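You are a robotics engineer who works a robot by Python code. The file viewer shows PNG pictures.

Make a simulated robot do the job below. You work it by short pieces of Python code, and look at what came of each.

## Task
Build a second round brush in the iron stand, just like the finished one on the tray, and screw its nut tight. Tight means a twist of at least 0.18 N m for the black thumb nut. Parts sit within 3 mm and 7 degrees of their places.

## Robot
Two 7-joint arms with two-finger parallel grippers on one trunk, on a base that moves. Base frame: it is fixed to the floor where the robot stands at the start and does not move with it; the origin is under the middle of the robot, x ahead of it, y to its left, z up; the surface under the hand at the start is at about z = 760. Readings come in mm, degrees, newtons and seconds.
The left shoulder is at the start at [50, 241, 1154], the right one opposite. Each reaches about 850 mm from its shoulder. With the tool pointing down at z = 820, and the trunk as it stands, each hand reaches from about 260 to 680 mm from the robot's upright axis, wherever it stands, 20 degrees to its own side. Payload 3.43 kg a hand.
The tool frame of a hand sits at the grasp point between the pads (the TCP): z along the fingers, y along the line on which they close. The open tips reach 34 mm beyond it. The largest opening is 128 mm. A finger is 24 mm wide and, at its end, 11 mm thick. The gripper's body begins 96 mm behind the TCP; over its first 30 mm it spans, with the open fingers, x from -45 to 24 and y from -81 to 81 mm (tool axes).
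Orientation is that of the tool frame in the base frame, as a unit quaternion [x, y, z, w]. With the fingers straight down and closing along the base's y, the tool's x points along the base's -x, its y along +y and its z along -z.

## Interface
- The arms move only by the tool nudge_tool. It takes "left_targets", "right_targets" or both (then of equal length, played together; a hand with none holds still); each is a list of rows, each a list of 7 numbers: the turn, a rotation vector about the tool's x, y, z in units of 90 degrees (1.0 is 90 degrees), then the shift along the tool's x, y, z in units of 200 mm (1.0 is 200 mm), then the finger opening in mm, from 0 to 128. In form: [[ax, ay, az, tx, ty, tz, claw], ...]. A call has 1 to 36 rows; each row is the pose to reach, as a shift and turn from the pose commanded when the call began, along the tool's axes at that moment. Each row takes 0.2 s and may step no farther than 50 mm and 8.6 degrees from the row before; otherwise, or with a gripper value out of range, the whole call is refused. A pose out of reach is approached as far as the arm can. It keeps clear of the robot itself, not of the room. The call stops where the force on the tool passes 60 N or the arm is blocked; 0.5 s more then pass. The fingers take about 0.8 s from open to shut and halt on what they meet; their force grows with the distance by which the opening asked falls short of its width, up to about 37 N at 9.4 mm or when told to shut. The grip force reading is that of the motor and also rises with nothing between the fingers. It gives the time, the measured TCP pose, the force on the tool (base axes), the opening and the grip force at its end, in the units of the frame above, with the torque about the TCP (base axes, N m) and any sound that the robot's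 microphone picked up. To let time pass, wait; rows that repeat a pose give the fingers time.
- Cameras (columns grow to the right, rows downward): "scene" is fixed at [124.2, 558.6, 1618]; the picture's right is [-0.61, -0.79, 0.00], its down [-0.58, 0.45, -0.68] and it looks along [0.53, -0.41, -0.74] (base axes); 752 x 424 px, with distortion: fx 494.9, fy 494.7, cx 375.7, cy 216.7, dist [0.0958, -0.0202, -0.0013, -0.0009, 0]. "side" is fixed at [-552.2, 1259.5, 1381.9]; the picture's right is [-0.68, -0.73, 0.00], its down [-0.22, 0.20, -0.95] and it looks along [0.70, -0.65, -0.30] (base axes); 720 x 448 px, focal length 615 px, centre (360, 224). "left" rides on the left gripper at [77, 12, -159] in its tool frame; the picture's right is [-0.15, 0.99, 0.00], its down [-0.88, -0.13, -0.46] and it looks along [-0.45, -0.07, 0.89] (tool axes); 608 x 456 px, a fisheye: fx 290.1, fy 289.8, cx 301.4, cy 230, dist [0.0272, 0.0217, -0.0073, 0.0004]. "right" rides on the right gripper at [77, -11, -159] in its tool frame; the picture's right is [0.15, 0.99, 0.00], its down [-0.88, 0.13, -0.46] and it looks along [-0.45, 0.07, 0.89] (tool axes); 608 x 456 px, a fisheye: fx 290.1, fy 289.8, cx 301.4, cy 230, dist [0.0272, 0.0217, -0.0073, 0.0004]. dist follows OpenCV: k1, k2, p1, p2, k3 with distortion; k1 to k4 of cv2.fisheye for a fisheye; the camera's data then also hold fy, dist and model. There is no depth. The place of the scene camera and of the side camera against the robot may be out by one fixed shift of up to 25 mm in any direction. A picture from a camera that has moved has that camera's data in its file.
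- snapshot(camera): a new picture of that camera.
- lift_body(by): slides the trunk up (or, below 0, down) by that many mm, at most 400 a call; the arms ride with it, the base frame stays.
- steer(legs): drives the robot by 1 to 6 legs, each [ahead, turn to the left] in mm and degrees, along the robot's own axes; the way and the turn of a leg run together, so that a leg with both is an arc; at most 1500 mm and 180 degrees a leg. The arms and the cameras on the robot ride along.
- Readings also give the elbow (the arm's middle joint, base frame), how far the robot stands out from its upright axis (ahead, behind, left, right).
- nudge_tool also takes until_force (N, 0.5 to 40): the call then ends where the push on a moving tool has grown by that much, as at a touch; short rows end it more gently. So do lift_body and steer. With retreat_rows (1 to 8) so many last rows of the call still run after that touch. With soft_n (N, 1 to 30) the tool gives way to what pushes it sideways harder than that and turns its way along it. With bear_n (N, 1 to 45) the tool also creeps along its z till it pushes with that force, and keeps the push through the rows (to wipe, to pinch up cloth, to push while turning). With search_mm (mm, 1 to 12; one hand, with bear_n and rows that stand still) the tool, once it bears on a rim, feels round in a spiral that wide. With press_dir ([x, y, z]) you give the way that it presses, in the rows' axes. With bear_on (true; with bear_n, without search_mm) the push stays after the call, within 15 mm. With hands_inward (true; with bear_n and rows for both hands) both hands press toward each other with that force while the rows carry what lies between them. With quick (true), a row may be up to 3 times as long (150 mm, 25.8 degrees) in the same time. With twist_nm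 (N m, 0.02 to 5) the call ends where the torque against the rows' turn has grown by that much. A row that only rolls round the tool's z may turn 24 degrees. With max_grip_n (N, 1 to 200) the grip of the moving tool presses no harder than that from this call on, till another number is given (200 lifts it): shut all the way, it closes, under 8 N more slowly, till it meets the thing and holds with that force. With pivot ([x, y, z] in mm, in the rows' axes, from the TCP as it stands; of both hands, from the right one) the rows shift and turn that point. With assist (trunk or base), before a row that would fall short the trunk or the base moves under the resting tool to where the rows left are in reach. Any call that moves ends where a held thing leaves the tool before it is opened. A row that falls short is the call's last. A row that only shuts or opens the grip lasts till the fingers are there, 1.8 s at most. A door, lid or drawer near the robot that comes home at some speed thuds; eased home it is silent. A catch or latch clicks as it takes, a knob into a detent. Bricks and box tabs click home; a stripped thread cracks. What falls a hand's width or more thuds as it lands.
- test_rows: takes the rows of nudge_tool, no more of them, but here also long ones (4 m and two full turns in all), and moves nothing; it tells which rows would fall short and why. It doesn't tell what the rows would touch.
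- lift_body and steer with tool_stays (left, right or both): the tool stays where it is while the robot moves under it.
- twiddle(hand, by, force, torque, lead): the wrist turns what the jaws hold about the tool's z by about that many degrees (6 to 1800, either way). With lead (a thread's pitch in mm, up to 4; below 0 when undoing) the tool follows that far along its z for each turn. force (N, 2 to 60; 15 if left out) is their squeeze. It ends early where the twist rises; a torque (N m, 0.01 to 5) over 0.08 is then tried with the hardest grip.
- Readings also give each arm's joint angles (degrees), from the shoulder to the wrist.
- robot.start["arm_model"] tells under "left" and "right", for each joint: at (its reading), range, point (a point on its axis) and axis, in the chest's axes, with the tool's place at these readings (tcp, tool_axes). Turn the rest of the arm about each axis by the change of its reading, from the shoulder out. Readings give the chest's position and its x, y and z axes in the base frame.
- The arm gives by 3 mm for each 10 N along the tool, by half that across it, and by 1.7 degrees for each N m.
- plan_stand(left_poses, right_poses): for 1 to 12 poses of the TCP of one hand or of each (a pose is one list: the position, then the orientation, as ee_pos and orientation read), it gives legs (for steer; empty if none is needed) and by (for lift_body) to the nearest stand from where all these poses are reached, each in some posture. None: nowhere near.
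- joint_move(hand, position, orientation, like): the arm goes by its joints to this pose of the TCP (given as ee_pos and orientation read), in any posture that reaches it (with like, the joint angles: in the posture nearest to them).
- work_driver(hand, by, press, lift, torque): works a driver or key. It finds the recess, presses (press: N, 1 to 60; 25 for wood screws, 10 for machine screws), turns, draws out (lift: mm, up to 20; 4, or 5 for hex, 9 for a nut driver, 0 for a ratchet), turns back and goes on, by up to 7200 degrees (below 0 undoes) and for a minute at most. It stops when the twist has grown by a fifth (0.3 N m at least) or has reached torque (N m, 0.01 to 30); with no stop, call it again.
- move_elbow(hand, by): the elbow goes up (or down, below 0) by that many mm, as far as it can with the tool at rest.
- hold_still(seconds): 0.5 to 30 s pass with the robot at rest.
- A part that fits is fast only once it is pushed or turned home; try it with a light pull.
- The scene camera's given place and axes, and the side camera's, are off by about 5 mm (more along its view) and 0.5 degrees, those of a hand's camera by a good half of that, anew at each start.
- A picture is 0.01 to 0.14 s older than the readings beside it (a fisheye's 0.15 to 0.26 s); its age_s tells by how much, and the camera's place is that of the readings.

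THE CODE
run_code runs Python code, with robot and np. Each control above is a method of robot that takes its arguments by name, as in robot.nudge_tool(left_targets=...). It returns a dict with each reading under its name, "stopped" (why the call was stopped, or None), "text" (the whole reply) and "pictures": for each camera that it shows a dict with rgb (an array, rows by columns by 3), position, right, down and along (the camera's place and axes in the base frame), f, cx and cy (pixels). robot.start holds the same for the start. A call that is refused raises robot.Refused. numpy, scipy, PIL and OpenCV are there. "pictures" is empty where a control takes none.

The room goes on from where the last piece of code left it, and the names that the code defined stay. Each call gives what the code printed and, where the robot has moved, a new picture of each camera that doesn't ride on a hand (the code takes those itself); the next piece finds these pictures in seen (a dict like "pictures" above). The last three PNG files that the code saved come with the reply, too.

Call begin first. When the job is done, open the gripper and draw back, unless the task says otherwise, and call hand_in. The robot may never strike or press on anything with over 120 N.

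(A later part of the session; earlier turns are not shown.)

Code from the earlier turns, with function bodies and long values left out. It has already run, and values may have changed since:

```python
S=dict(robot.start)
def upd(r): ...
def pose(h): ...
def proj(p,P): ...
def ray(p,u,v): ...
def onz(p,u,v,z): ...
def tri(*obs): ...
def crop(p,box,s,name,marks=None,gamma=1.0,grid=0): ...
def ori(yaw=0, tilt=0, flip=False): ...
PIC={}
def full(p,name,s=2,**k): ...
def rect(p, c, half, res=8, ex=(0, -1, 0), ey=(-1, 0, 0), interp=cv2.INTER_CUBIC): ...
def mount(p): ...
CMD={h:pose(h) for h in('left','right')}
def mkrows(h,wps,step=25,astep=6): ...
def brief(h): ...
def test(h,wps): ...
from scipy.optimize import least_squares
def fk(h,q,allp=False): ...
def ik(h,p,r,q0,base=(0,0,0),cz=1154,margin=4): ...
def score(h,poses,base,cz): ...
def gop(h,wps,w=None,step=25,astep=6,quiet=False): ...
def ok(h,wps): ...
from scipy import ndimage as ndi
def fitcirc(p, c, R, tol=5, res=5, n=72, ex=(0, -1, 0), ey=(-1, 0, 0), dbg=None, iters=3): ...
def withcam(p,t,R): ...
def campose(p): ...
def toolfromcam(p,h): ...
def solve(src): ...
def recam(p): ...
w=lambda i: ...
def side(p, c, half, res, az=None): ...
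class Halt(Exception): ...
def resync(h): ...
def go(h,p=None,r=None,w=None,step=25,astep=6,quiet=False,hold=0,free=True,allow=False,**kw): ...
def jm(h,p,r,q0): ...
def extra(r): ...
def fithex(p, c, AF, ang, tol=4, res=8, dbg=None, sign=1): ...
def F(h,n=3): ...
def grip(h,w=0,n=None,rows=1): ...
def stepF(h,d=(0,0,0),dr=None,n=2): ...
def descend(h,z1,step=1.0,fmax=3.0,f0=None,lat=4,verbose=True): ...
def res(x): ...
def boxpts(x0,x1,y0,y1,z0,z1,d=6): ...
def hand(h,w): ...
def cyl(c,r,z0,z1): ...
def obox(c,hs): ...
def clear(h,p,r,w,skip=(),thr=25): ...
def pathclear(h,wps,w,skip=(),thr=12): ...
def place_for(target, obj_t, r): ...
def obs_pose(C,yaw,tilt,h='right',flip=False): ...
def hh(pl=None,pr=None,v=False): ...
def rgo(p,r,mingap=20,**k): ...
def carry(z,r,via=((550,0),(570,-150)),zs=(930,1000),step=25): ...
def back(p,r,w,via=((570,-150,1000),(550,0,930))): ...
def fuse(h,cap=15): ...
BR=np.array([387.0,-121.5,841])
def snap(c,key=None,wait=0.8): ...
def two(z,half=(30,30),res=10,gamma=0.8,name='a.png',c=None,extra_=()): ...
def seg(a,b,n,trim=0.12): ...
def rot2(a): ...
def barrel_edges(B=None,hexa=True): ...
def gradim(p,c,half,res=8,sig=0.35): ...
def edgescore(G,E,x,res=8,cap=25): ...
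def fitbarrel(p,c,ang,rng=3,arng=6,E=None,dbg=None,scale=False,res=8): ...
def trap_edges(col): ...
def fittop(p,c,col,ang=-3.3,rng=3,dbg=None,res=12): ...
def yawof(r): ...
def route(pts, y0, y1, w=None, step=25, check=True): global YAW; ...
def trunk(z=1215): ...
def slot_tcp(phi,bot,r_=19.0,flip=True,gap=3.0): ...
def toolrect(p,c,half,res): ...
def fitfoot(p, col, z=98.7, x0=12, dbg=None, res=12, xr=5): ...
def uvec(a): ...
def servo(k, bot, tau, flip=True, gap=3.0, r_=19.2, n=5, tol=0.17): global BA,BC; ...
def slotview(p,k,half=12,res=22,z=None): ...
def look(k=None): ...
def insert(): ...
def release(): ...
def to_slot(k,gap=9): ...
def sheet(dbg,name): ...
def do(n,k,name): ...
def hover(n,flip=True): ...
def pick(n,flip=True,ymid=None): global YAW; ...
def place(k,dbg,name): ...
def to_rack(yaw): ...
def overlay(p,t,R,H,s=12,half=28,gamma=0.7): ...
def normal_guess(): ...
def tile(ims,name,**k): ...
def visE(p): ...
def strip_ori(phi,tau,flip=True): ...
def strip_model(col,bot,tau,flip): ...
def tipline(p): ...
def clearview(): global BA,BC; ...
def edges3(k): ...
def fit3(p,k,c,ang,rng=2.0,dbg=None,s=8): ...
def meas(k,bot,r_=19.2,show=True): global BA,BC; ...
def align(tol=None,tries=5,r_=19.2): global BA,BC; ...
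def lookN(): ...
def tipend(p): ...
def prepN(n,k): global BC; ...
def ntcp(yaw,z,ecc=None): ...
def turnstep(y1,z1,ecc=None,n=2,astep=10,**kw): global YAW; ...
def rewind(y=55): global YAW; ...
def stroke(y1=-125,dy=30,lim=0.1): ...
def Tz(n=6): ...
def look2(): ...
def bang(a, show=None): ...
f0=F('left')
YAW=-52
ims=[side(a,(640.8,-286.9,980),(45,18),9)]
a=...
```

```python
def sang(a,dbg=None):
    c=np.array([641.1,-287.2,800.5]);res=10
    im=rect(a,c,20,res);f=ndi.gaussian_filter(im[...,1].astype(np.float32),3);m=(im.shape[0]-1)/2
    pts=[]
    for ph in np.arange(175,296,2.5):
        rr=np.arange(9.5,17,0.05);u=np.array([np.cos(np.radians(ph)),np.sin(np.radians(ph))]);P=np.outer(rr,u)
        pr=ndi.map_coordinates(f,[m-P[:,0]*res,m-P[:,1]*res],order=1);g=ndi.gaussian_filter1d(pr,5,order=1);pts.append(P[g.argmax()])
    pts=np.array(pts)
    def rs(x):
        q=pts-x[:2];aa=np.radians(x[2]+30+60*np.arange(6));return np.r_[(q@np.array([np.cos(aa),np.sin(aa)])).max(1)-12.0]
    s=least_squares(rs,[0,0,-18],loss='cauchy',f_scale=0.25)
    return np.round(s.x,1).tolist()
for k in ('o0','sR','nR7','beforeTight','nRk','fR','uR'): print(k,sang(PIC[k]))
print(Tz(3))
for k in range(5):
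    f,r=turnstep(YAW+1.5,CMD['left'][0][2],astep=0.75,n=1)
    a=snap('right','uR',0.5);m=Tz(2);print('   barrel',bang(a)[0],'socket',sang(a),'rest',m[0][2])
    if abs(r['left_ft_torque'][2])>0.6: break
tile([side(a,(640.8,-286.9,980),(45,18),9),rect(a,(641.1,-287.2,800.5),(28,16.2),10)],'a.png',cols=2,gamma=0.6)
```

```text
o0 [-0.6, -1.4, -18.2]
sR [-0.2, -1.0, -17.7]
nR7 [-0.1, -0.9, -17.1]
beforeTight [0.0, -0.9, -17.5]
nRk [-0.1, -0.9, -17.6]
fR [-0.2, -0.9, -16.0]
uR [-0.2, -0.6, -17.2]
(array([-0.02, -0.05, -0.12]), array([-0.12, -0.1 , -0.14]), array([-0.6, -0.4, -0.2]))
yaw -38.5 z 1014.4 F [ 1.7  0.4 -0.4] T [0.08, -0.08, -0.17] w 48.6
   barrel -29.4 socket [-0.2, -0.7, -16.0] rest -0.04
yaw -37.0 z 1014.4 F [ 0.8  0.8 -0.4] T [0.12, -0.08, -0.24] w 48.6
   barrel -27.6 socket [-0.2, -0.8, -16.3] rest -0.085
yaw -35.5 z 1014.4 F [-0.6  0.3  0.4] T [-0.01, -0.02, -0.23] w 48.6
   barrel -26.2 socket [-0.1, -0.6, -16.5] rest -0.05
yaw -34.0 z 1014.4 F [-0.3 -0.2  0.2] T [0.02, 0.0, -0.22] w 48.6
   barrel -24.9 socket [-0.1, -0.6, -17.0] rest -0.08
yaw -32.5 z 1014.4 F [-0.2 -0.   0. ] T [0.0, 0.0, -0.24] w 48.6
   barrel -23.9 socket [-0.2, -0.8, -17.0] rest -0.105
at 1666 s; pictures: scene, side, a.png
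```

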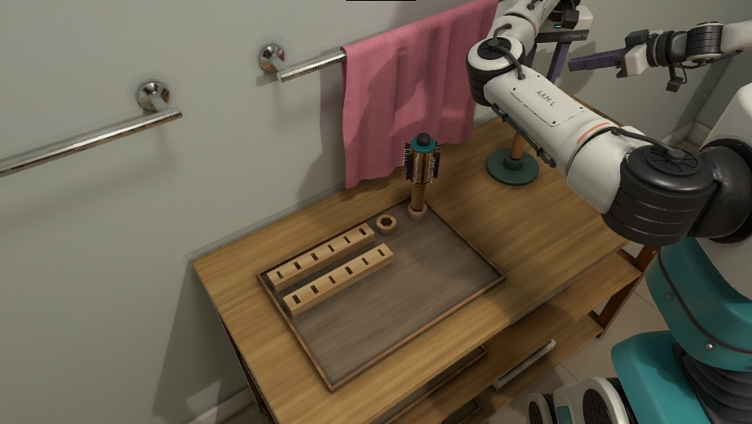

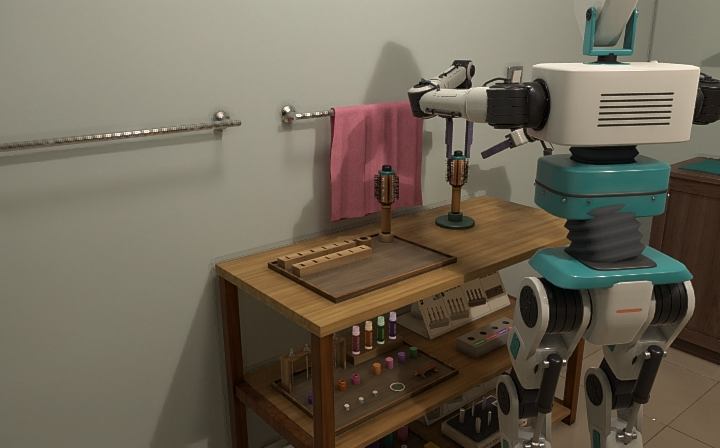

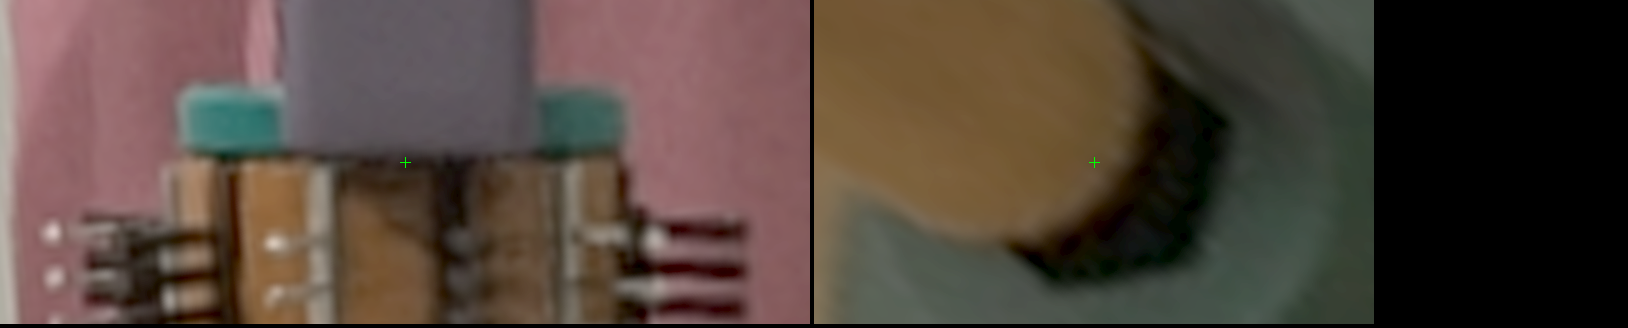

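```python
for k in range(10):
    f,r=turnstep(YAW+1.5,CMD['left'][0][2],astep=0.75,n=1)
    a=snap('right','uR',0.5);ba=bang(a);print('   barrel',ba,'socket',sang(a))
    if abs(r['left_ft_torque'][2])>0.6 or ba[0]>-11.2: break
tile([side(a,(640.8,-286.9,980),(45,18),9),rect(a,(641.1,-287.2,800.5),(28,16.2),10)],'a.png',cols=2,gamma=0.6)
```

```text
yaw -31.0 z 1014.4 F [-0.   0.1 -1.5] T [0.05, -0.04, -0.23] w 48.6
   barrel (np.float64(-21.9), np.float64(-0.65), np.float64(49.8)) socket [-0.1, -0.5, -16.0]
yaw -29.5 z 1014.4 F [-0.9  0.2 -0.4] T [0.04, 0.03, -0.26] w 48.6
   barrel (np.float64(-20.2), np.float64(-0.15), np.float64(49.0)) socket [-0.0, -0.7, -17.5]
yaw -28.0 z 1014.4 F [-1.5 -0.2  0. ] T [0.01, -0.02, -0.21] w 48.6
   barrel (np.float64(-19.4), np.float64(0.25), np.float64(49.8)) socket [-0.2, -0.7, -15.6]
yaw -26.5 z 1014.4 F [-1.3  0.1  0.2] T [-0.02, 0.0, -0.25] w 48.6
   barrel (np.float64(-17.9), np.float64(0.25), np.float64(49.8)) socket [-0.1, -0.8, -15.7]
yaw -25.0 z 1014.4 F [-0.3 -0.3 -0.5] T [0.01, 0.02, -0.29] w 48.6
   barrel (np.float64(-16.4), np.float64(0.25), np.float64(49.8)) socket [-0.1, -0.7, -15.9]
yaw -23.5 z 1014.4 F [ 0.3 -1.1  0.6] T [-0.06, -0.05, -0.23] w 48.6
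   barrel (np.float64(-14.3), np.float64(-0.6), np.float64(49.7)) socket [0.1, -0.5, -15.7]
yaw -22.0 z 1014.4 F [ 0.1 -1.3  0.2] T [0.03, -0.04, -0.23] w 48.6
   barrel (np.float64(-13.4), np.float64(-0.6), np.float64(49.7)) socket [0.0, -0.3, -14.5]
yaw -20.5 z 1014.4 F [0.5 0.6 0. ] T [0.04, 0.01, -0.29] w 48.6
   barrel (np.float64(-12.8), np.float64(0.25), np.float64(49.8)) socket [0.0, -0.4, -15.3]
yaw -19.0 z 1014.4 F [-0.1  0.6  0.2] T [0.03, 0.01, -0.26] w 48.6
   barrel (np.float64(-11.3), np.float64(0.2), np.float64(49.7)) socket [0.1, -0.4, -14.7]
yaw -17.5 z 1014.4 F [-0.9  0.4  0.2] T [0.03, -0.05, -0.25] w 48.6
   barrel (np.float64(-11.0), np.float64(0.25), np.float64(49.8)) socket [0.1, -0.5, -15.0]
at 1679 s; pictures: scene, side, a.png
```

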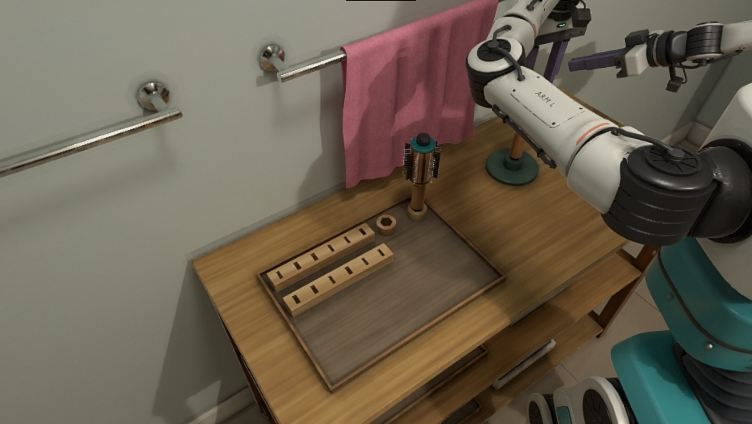

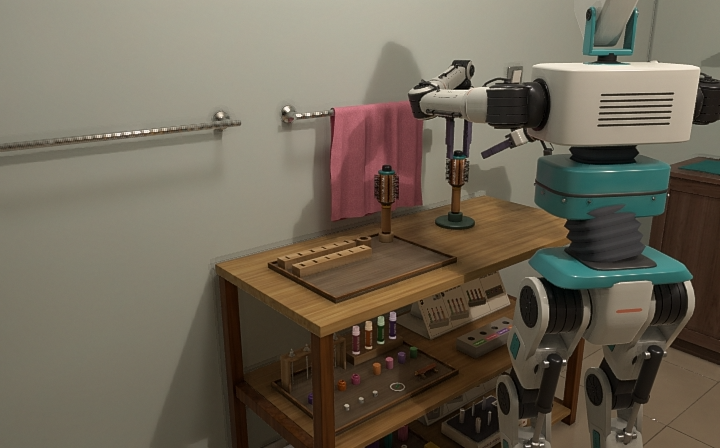

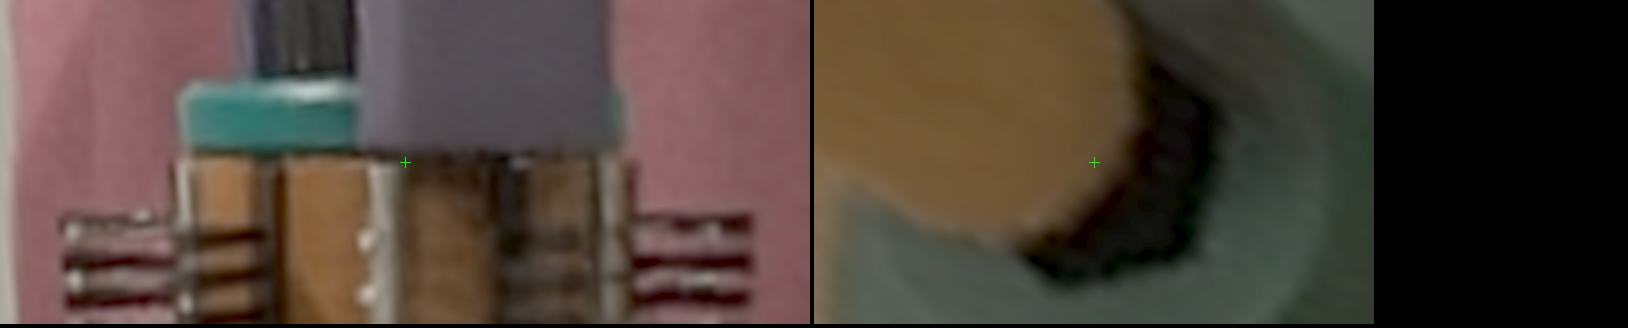

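```python
grip('left',62)
go('left',ntcp(0,1040),step=8,quiet=True)
go('left',ntcp(0,1040),ori(20,0),w=40,astep=8,quiet=True);YAW=20
a=snap('right','vR');b=snap('left','vL',0);print(bang(a),sang(a))
f0=F('left');f=descend('left',1026,step=3.5,fmax=2.5,f0=f0,verbose=False)
grip('left',0,n=200)
print('gripped',Tz(3))
log=[]
for k in range(16):
    f,r=turnstep(YAW-2.5,CMD['left'][0][2]-0.005,astep=2.5,n=0)
    t=r['left_ft_torque'][2];log.append(t)
    if len(log)>1 and (log[-1]+log[-2])/2>0.26 or t>0.34: break
a2=snap('right','vR2',0.5);print(log,bang(a2),sang(a2))
tile([rect(b,(641,-287.2,972),55,6),side(a,(640.8,-286.9,985),(45,25),7.3),side(a2,(640.8,-286.9,985),(45,25),7.3)],'a.png',cols=3,gamma=0.7)
```

```text
left pos [ 640.6 -287.  1014. ] -cmd [-0.7  0.2 -0.4] [ 0.11 -0.02 -0.11] F [0.3, -0.5, -0.3] T [0.0, -0.01, 0.01] w 62.6 g 0.0 J [  85   24  -71   66   79 -103   56] stop None
(np.float64(-9.7), np.float64(0.25), np.float64(49.8)) [0.1, -0.6, -13.8]
left pos [ 639.8 -286.1 1025.2] -cmd [-1.5  1.1 -0.8] [ 0.04 -0.23  0.04] F [-1.0, 0.4, -0.2] T [-0.01, 0.01, -0.01] w 25.9 g 36.6 J [  86   24  -70   66   78 -105   94] stop None
gripped (array([ 0.01, -0.01, -0.  ]), array([ 0.01, -0.02,  0.  ]), array([ 0.2, -0.2, -0.4]))
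yaw 17.5 z 1025.99 F [-0.1  0.   0.6] T [0.06, 0.01, 0.04] w 25.9
yaw 15.0 z 1025.99 F [-0.2 -0.5  0.4] T [0.0, -0.02, 0.01] w 25.9
yaw 12.5 z 1025.98 F [-0.2  0.   0.7] T [-0.01, 0.07, 0.04] w 25.9
yaw 10.0 z 1025.98 F [0.5 0.1 0.3] T [0.0, 0.03, 0.14] w 25.9
yaw 7.5 z 1025.97 F [ 0.3 -0.2  0.4] T [-0.01, -0.02, 0.14] w 25.6
yaw 5.0 z 1025.97 F [-1.1  0.1 -0.3] T [-0.02, 0.02, 0.16] w 25.4
yaw 2.5 z 1025.96 F [0.6 1.1 0.3] T [0.0, -0.03, 0.25] w 25.5
yaw 0.0 z 1025.96 F [0.2 0.5 0.1] T [-0.01, -0.01, 0.2] w 25.5
yaw -2.5 z 1025.95 F [ 0.6 -0.5  0.5] T [0.04, 0.0, 0.2] w 25.5
yaw -5.0 z 1025.95 F [-0.5 -0.1  0.9] T [-0.01, 0.02, 0.23] w 25.5
yaw -7.5 z 1025.94 F [-0.3  0.3 -0.4] T [0.01, -0.04, 0.26] w 25.5
yaw -10.0 z 1025.94 F [-1.  -0.1 -0.1] T [-0.01, -0.04, 0.24] w 25.5
yaw -12.5 z 1025.93 F [1.  0.  0.2] T [0.01, 0.04, 0.19] w 25.5
yaw -15.0 z 1025.93 F [-1.2  0.2  0.5] T [0.04, 0.09, 0.23] w 25.5
yaw -17.5 z 1025.92 F [ 0.2  0.8 -0.3] T [0.02, -0.07, 0.21] w 25.5
yaw -20.0 z 1025.92 F [-0.2  0.6  0.1] T [0.02, 0.02, 0.23] w 25.5
[0.04, 0.01, 0.04, 0.14, 0.14, 0.16, 0.25, 0.2, 0.2, 0.23, 0.26, 0.24, 0.19, 0.23, 0.21, 0.23] (np.float64(-27.5), np.float64(0.35), np.float64(49.8)) [0.1, -0.8, -15.4]
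at 1697 s; pictures: scene, side, a.png
```

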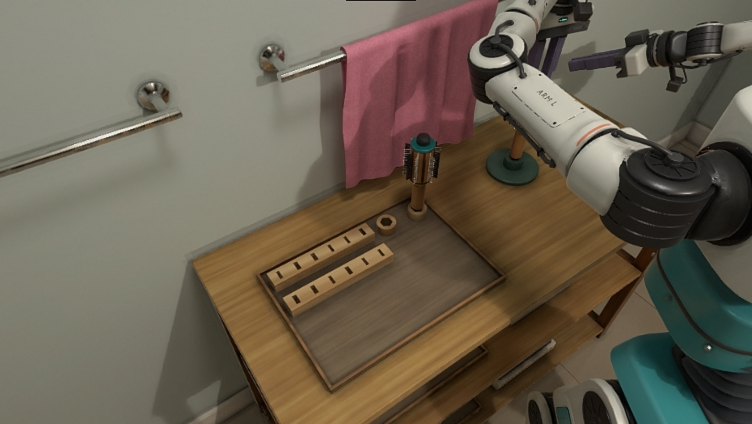

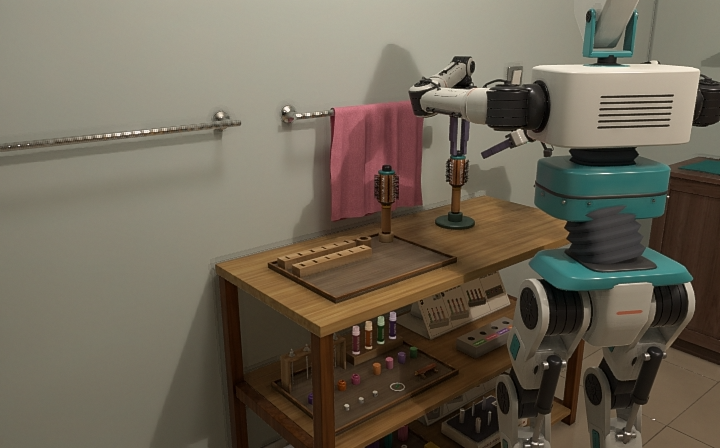

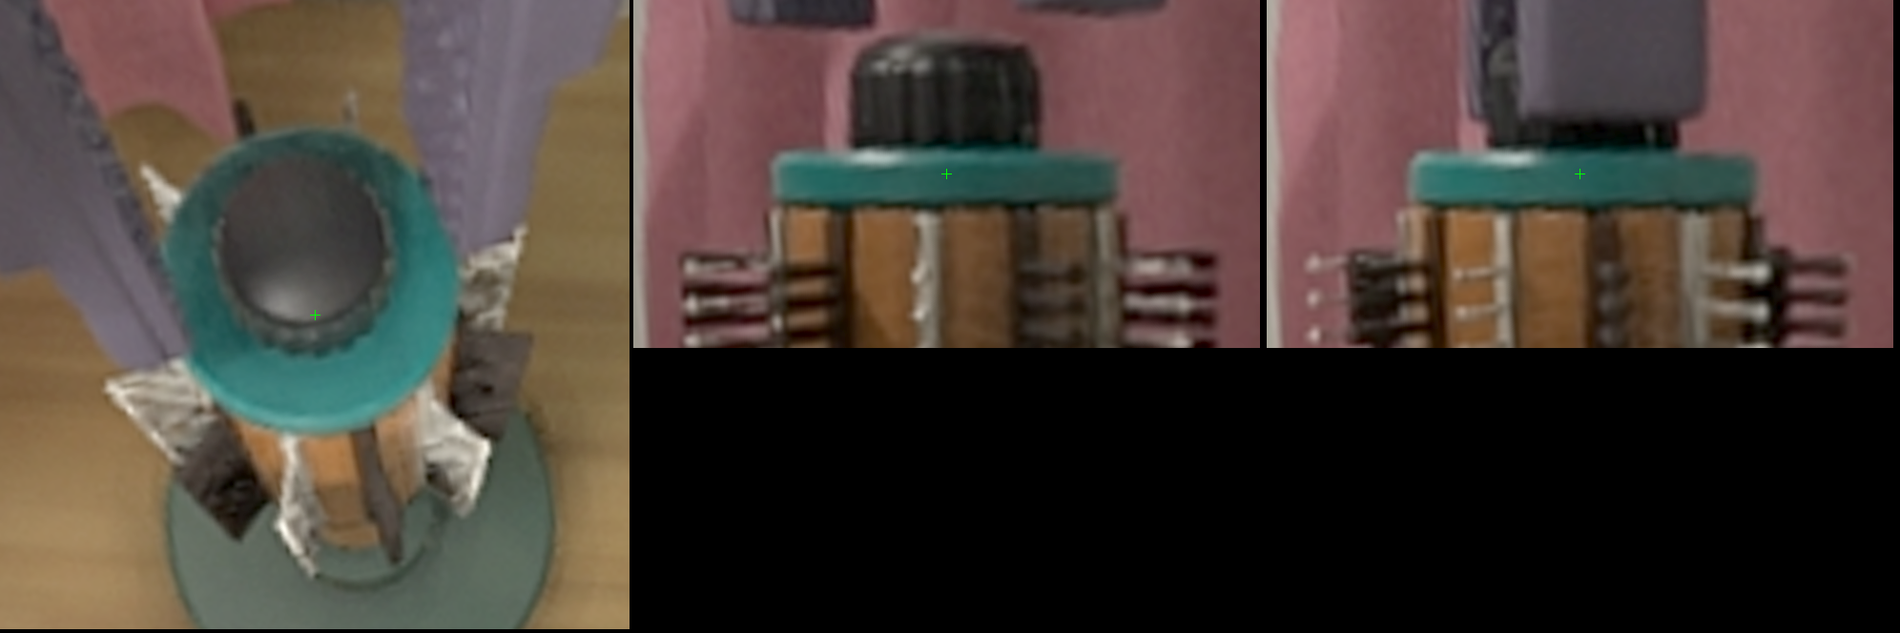

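```python
turnstep(YAW+1.5,CMD['left'][0][2],astep=2.5,n=1)
print(Tz(3));y0=YAW
b0=snap('left','wL0',0)
try:
    turnstep(YAW-60,CMD['left'][0][2]-0.13,astep=5,n=0,twist_nm=0.33)
except Halt as e:
    YAW=yawof(CMD['left'][1])
print('turned',y0-YAW, S['left_ft_torque'],S['left_width'])
a2=snap('right','vR2',0.5);b1=snap('left','wL1',0);print(bang(a2),sang(a2))
def toolview(b):
    c=np.array([640.9,-287.2,1000]);r_=b['cmd'][1]
    return rect(b,c,26,12,ex=r_.apply([0,1,0]),ey=r_.apply([-1,0,0]))
tile([toolview(b0),toolview(b1),side(a2,(640.8,-286.9,985),(45,25),7)],'a.png',cols=3,gamma=0.55)
```

```text
yaw -18.5 z 1025.92 F [-0.9 -0.2 -0.4] T [0.02, -0.03, 0.01] w 25.5
(array([-0.01,  0.01,  0.  ]), array([ 0.  ,  0.01, -0.01]), array([ 0.2,  0.1, -0.2]))
  >> stopped in row 4 (left hand): the torque grew by the amount asked; the commanded pose is now the measured one
t: 1700.1
left_ee_pos: [640.8, -287.1, 1026.6]
left_orientation: [0.278, 0.961, 0.0, 0.0]
left_force: [0.0, -0.2, 0.4]
left_ft_torque: [0.0, 0.0, 0.01]
left_width: 25.5
left_grip_force: 37.0
left_joint angles: [87.0, 23.8, -72.0, 65.1, 80.2, -104.0, 41.8]
left_elbow: [541.5, -13.6, 1197.0]
right_ee_pos: [652.8, -483.5, 974.5]
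right_orientation: [-0.076, 0.863, 0.042, 0.497]
right_force: [-1.1, -0.2, -0.8]
right_ft_torque: [0.0, 0.03, -0.03]
right_width: 3.4
right_grip_force: 0.0
right_joint angles: [98.1, 13.6, -127.8, 68.4, -126.4, 1.7, -119.8]
right_elbow: [189.6, -554.4, 1230.6]
left joints allow a turn about the tool's z of: [210.0, -130.0]
trunk travel left (down, up): [-373.0, 28.0]
robot x, y, heading: [61.7, -108.4, -34.1]
stands out: [731.0, 280.0, 420.0, 373.0]
chest position: [62.9, -107.6, 1201.9]
chest axes: [[0.826, -0.5637, 0.0], [0.5637, 0.826, 0.0], [0.0, 0.0, 1.0]]
stopped in row 4 (left hand): the torque grew by the amount asked; the commanded pose is now the measured one
turned 13.768409193252978 [0.0, 0.0, 0.01] 25.5
(np.float64(-29.1), np.float64(0.35), np.float64(49.8)) [0.1, -0.7, -15.0]
at 1701 s; pictures: scene, side, a.png
```

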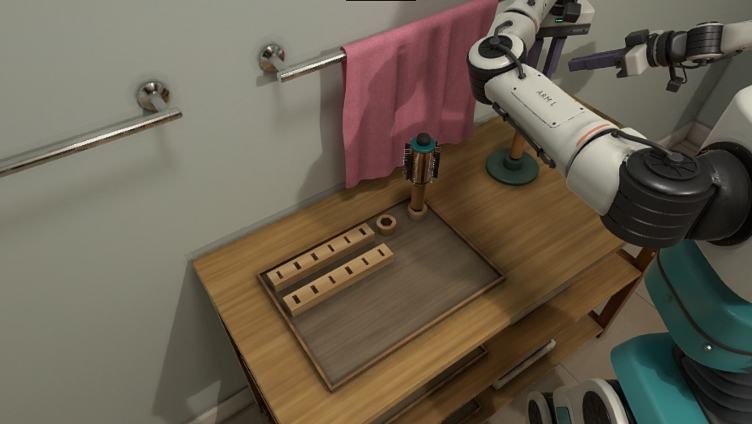

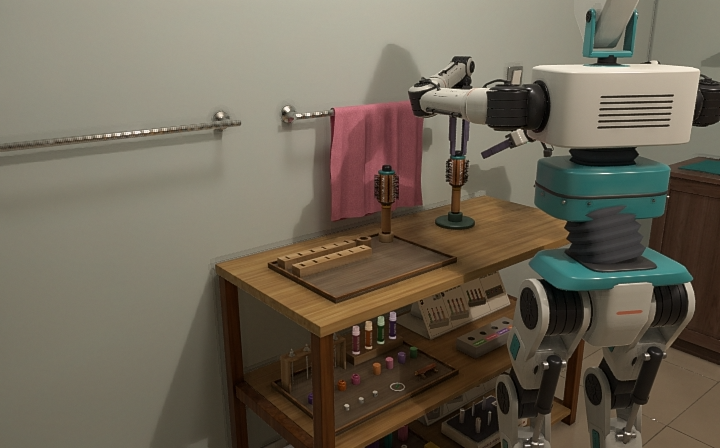

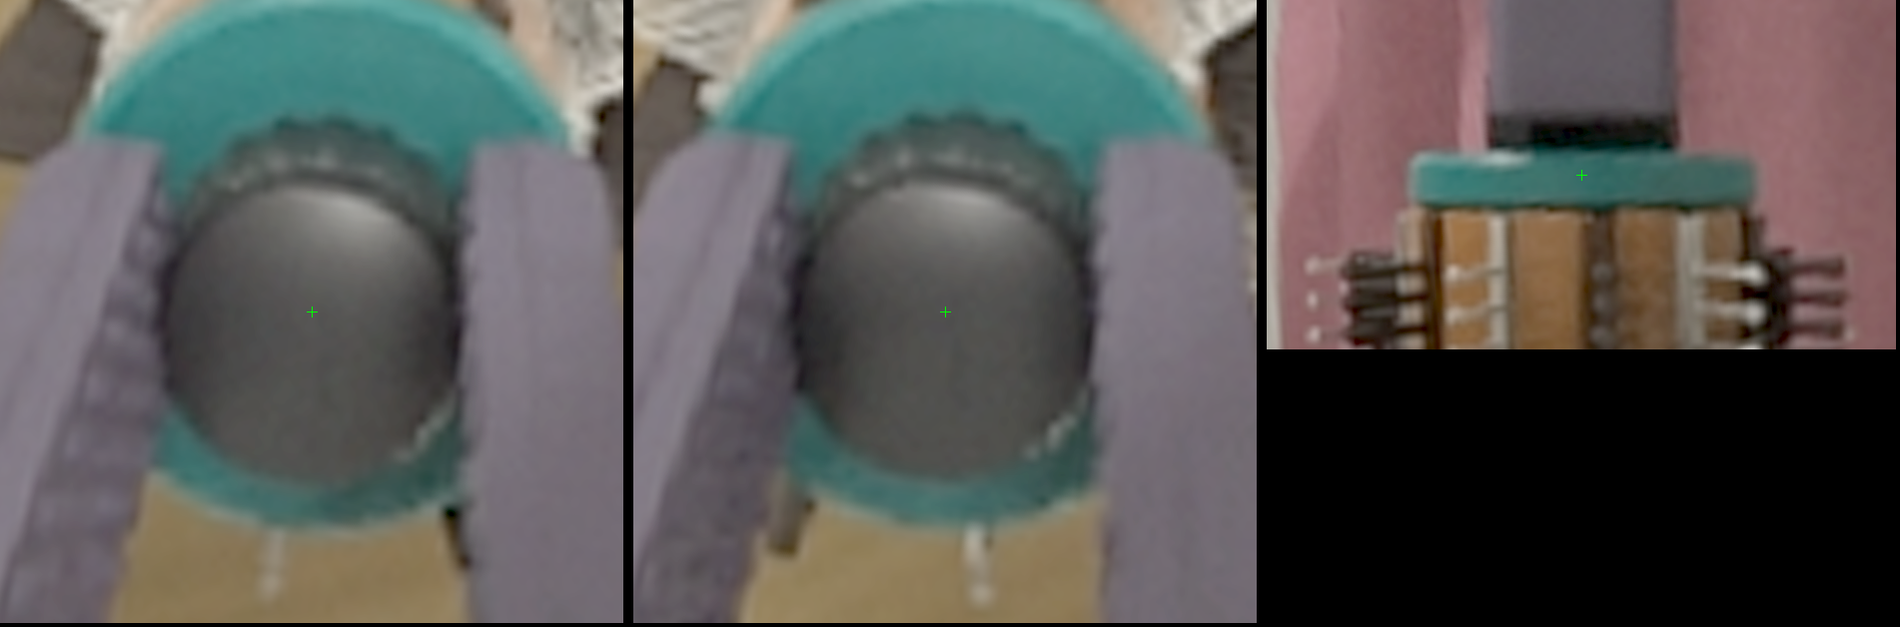

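```python
AX=CMD['left'][0][:2].copy()
for k in range(4):
    f,r=turnstep(YAW-12.5,CMD['left'][0][2]-0.03,astep=2.5,n=0)
    m=Tz(5);print('   rest',m[1],m[0][2])
    if m[0][2]>=0.235 or r['left_ft_torque'][2]>0.42: break
a2=snap('right','vR2',0);print(bang(a2),sang(a2),YAW)
```

```text
yaw -44.76840919325298 z 1026.57 F [-0.4 -0.9 -0. ] T [0.04, -0.02, 0.31] w 25.5
   rest [0.27 0.16 0.14 0.17 0.15] 0.178
yaw -57.26840919325298 z 1026.54 F [ 0.1  0.4 -0.3] T [-0.04, 0.14, 0.27] w 25.5
   rest [0.38 0.33 0.38 0.3  0.37] 0.352
(np.float64(-37.9), np.float64(0.85), np.float64(50.6)) [0.9, -1.0, -18.6] -57.26840919325298
at 1706 s; pictures: scene, side
```

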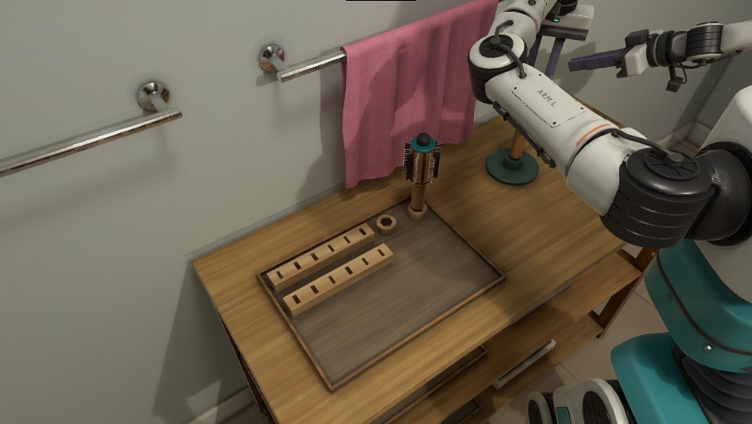

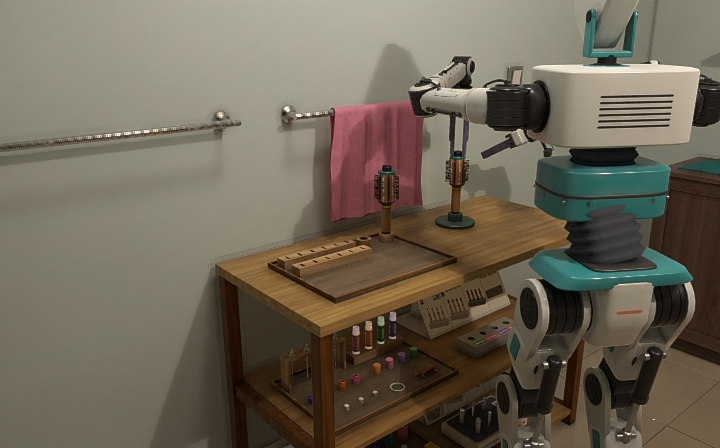

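```python
turnstep(YAW+1.2,CMD['left'][0][2],astep=2.5,n=1)
print(Tz(3))
grip('left',62)
a=snap('right','xR');print(bang(a),sang(a))
b=snap('left','xL',0)
cc=fitcirc(b,np.array([641,-287.2,1002.8]),12.1,tol=1.5);print(cc)
tile([rect(b,(641,-287.2,972),55,6),side(a,(640.8,-286.9,985),(45,25),7.3),rect(a,(641.1,-287.2,800.5),(30,30),10)],'a.png',cols=3,gamma=0.6)
```

```text
yaw -56.068409193252975 z 1026.54 F [ 1.1  0.  -0.2] T [0.01, -0.06, 0.14] w 25.5
(array([-0.03, -0.03,  0.19]), array([0.14, 0.19, 0.23]), array([ 0.9,  0.1, -0.1]))
left pos [ 640.7 -287.5 1026.5] -cmd [-0.1  -0.4  -0.04] [ 0.1  -0.05  0.27] F [0.2, 0.2, 0.1] T [0.0, 0.02, 0.02] w 62.2 g 0.1 J [  87   24  -72   65   80 -104   18] stop None
(np.float64(-36.5), np.float64(1.2), np.float64(49.9)) [0.8, -0.9, -17.8]
(array([ 641.42, -287.6 , 1002.8 ]), np.float64(12.325473857656911), np.float64(0.10862853440583375))
at 1709 s; pictures: scene, side, a.png
```

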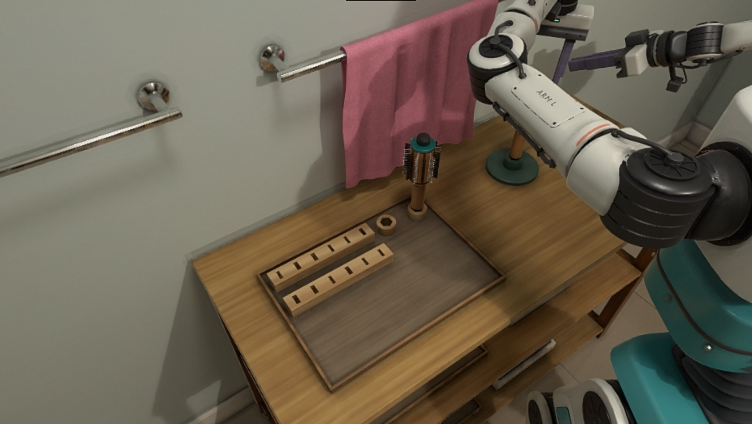

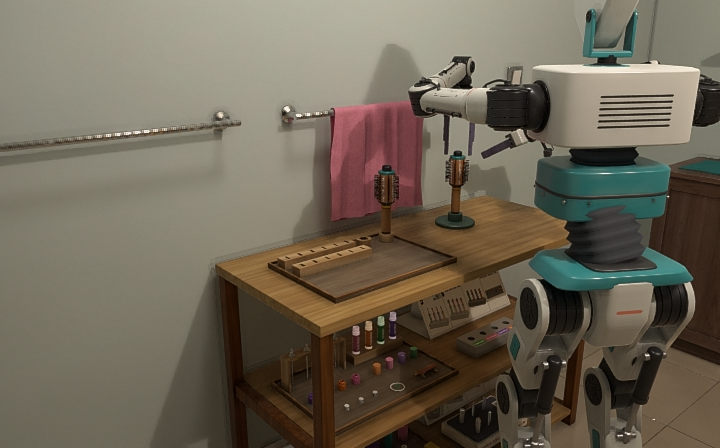

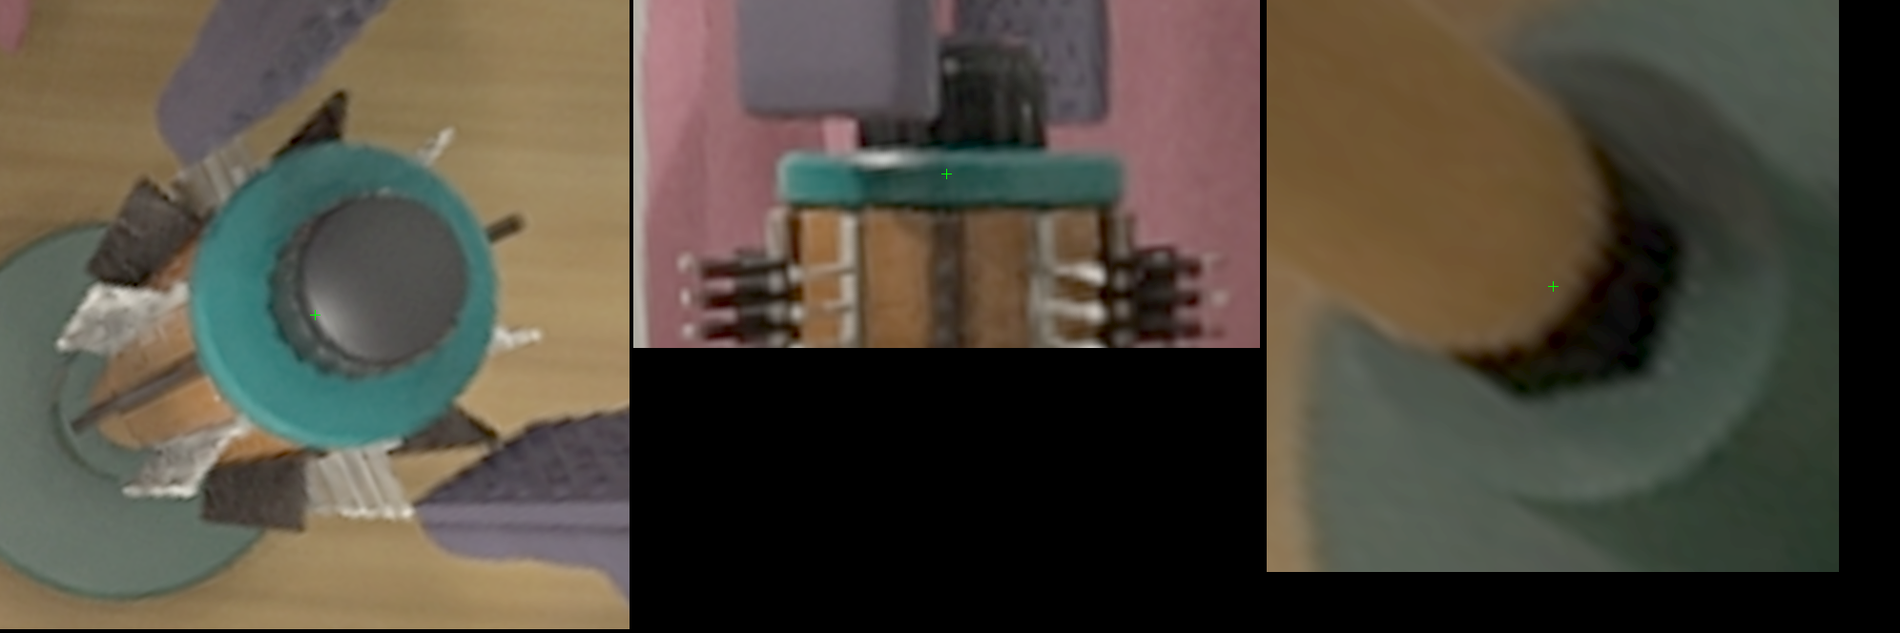

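```python
AX=np.array([641.6,-287.6])
go('left',ntcp(0,1024),ori(-47,0),step=3,quiet=True);YAW=-47
f0=F('left');f=descend('left',1014.4,step=2.5,fmax=2.5,f0=f0,verbose=False)
grip('left',0,n=28)
def toolview(b):
    c=np.array([AX[0],AX[1],996]);r_=b['cmd'][1]
    return rect(b,c,20,15,ex=r_.apply([0,1,0]),ey=r_.apply([-1,0,0]))
ims=[];a=snap('right','uR');print('start',bang(a),sang(a));ims.append(toolview(snap('left',None,0)))
for k in range(8):
    f,r=turnstep(YAW+2,CMD['left'][0][2],astep=1,n=1)
    a=snap('right','uR',0.5);print('   ',bang(a)[0],sang(a))
    if k>=3: ims.append(toolview(snap('left',None,0)))
    if abs(r['left_ft_torque'][2])>0.5: break
tile(ims,'a.png',cols=3,gamma=0.5)
```

```text
left pos [ 642.9 -286.7 1012.6] -cmd [ 1.3  0.9 -1.8] [ 0.21 -0.09  0.23] F [0.1, -0.1, 0.9] T [-0.02, 0.02, 0.03] w 48.9 g 25.4 J [  85   24  -72   65   79 -103   27] stop None
start (np.float64(-36.7), np.float64(1.2), np.float64(49.9)) [0.9, -0.9, -17.9]
yaw -45 z 1014.4 F [ 0.6 -0.2  0.5] T [0.03, 0.02, 0.02] w 48.9
    -35.3 [0.8, -0.8, -18.4]
yaw -43 z 1014.4 F [ 0.3 -0.4 -0.5] T [0.02, -0.01, 0.03] w 48.9
    -32.7 [0.8, -0.8, -18.6]
yaw -41 z 1014.4 F [ 1.1 -0.1  0.3] T [-0.01, 0.06, 0.0] w 48.9
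    -30.0 [0.8, -0.9, -18.6]
yaw -39 z 1014.4 F [-1.  -0.9 -0.7] T [-0.02, 0.02, 0.02] w 48.9
    -28.1 [0.9, -0.8, -17.4]
yaw -37 z 1014.4 F [ 0.6  0.8 -2.9] T [0.01, 0.01, -0.03] w 48.9
    -26.5 [0.9, -0.9, -18.4]
yaw -35 z 1014.4 F [-0.1  0.7 -2.9] T [0.02, -0.02, -0.15] w 48.9
    -25.3 [0.9, -0.8, -18.5]
yaw -33 z 1014.4 F [-0.2  0.2 -0.4] T [0.03, -0.01, -0.1] w 48.9
    -22.7 [0.9, -0.9, -17.4]
yaw -31 z 1014.4 F [0.1 0.6 2.2] T [0.03, -0.03, -0.18] w 48.9
    -21.0 [0.9, -1.1, -17.5]
at 1726 s; pictures: scene, side, a.png
```

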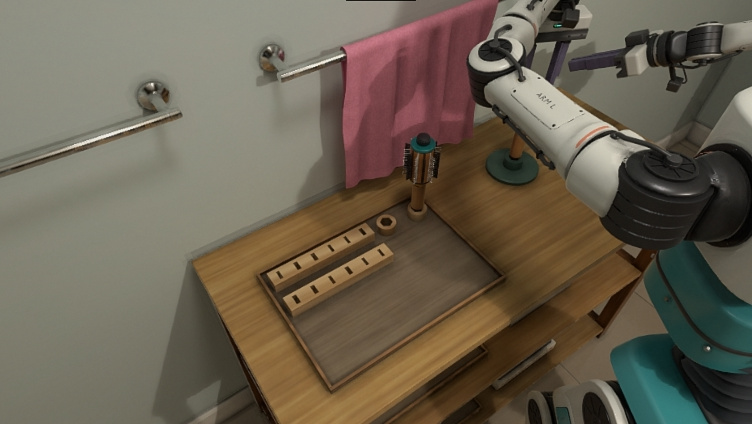

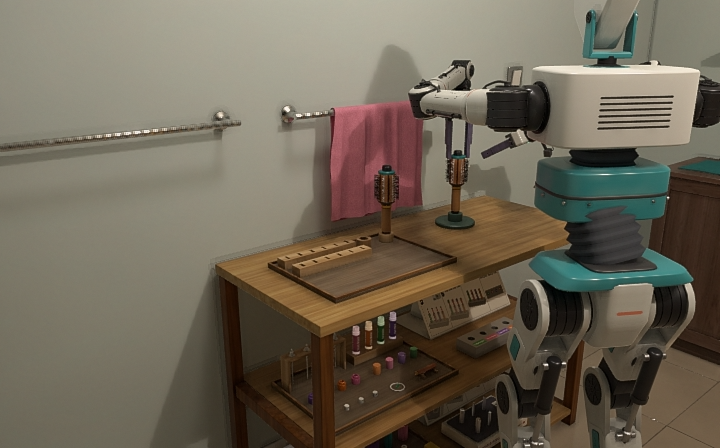

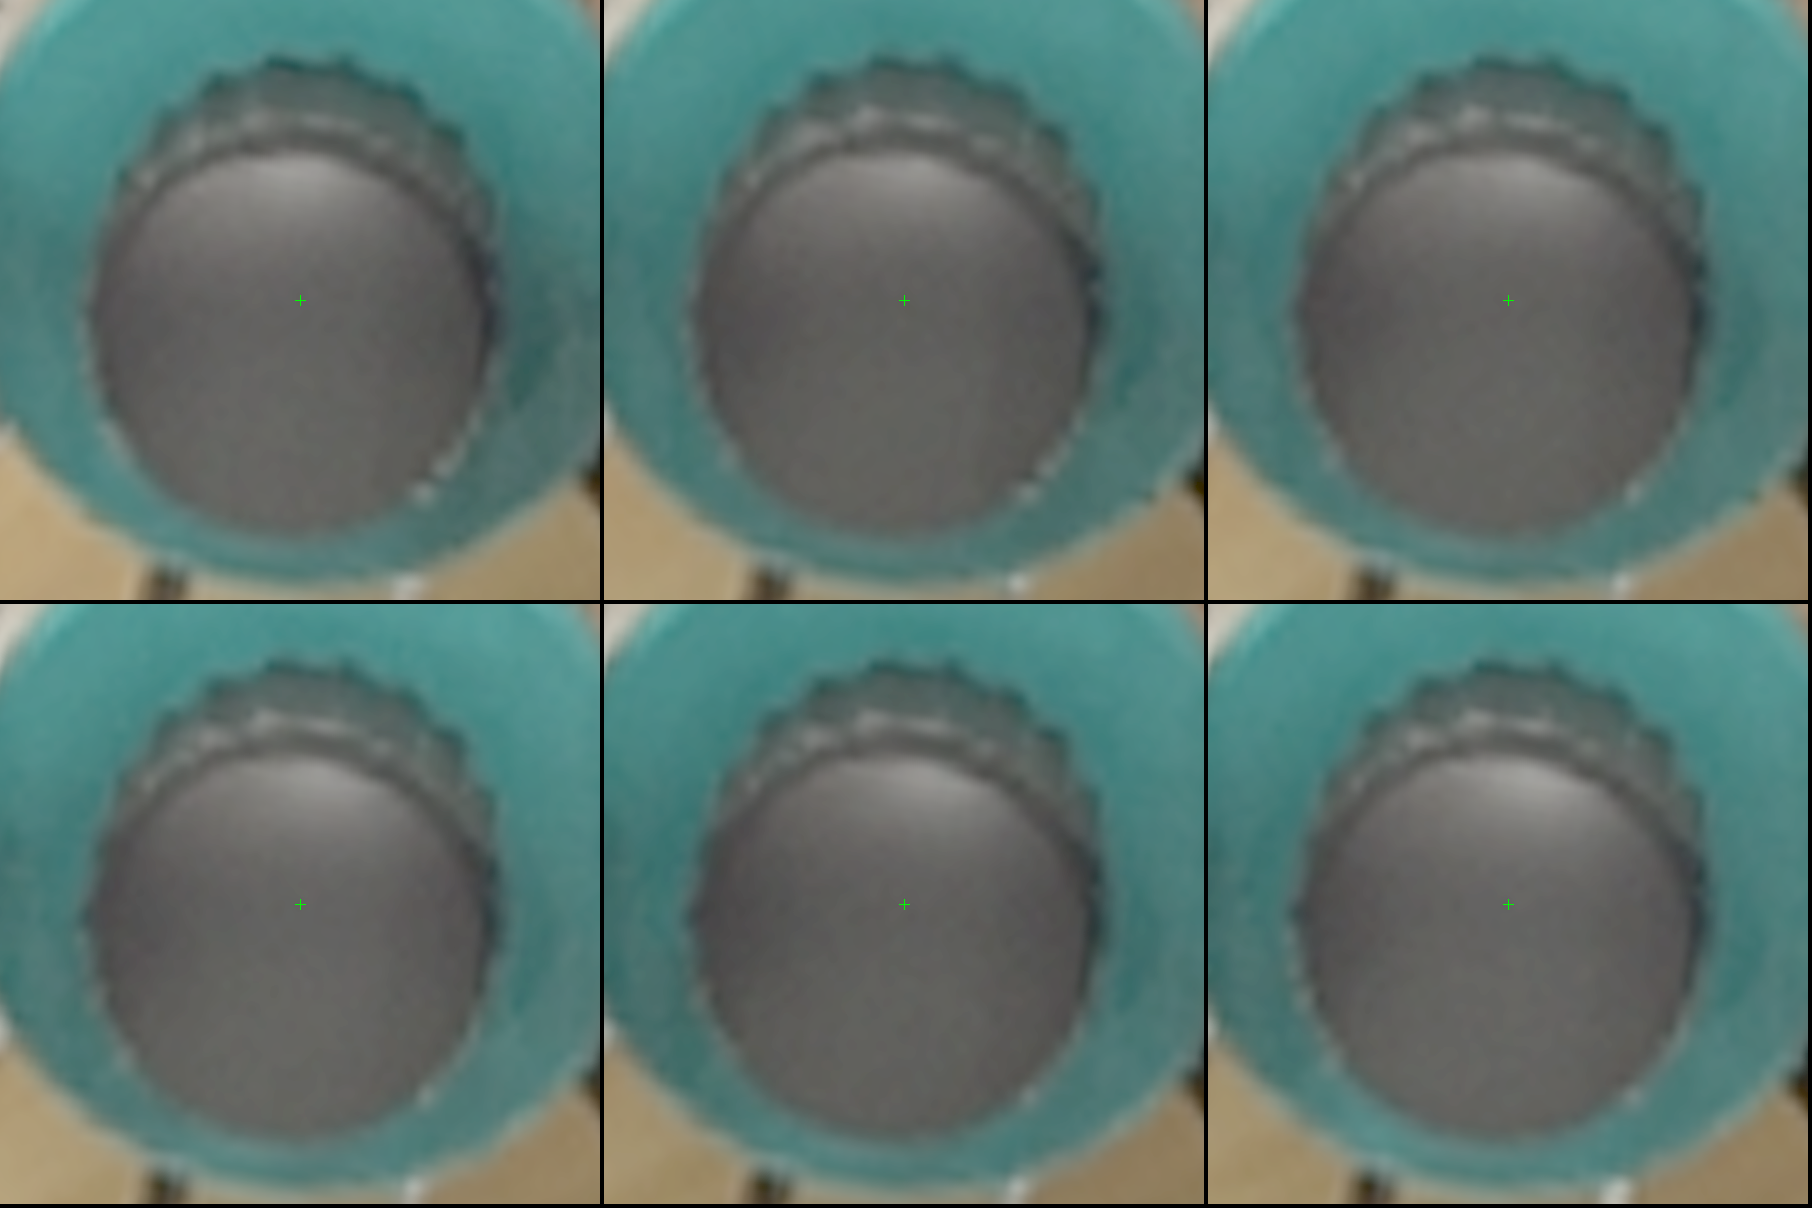

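```python
for k in range(6):
    f,r=turnstep(YAW+2.2,CMD['left'][0][2],astep=1.1,n=1)
    a=snap('right','uR',0.5);print('   ',bang(a)[0],sang(a))
    if abs(r['left_ft_torque'][2])>0.5: break
b=snap('left',None,0)
grip('left',62)
go('left',ntcp(0,1040),step=8,quiet=True)
a=snap('right','vR');b2=snap('left','vL',0);print(bang(a),sang(a))
tile([ims[-1],toolview(b),rect(b2,(AX[0],AX[1],972),50,6),side(a,(AX[0],AX[1],985),(45,25),6.6)],'a.png',cols=2,gamma=0.55)
```

```text
yaw -28.8 z 1014.4 F [0.7 1.  1.8] T [0.01, -0.03, -0.24] w 48.9
    -17.9 [0.8, -1.1, -17.9]
yaw -26.6 z 1014.4 F [0.3 0.5 2.6] T [0.0, 0.01, -0.16] w 48.9
    -16.3 [0.8, -1.1, -17.8]
yaw -24.400000000000002 z 1014.4 F [-0.2  0.   2.1] T [0.03, 0.02, -0.11] w 48.9
    -15.2 [0.8, -1.3, -17.8]
yaw -22.200000000000003 z 1014.4 F [ 0.7 -0.3 -0.2] T [0.01, -0.01, -0.17] w 48.9
    -13.1 [0.8, -1.0, -17.4]
yaw -20.000000000000004 z 1014.4 F [0.1 0.2 0. ] T [-0.01, -0.01, -0.14] w 48.9
    -10.6 [0.8, -0.9, -18.1]
yaw -17.800000000000004 z 1014.4 F [ 0.  -0.2 -0.5] T [0.0, 0.02, -0.21] w 48.9
    -8.8 [0.8, -1.0, -18.5]
left pos [ 642.1 -287.1 1014. ] -cmd [ 0.5  0.5 -0.4] [-0.02 -0.11  0.19] F [0.3, -0.8, 1.3] T [0.0, 0.03, 0.04] w 62.1 g 0.0 J [  86   24  -72   65   79 -103   56] stop None
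(np.float64(-7.5), np.float64(0.8), np.float64(48.9)) [0.8, -0.9, -17.5]
at 1736 s; pictures: scene, side, a.png
```

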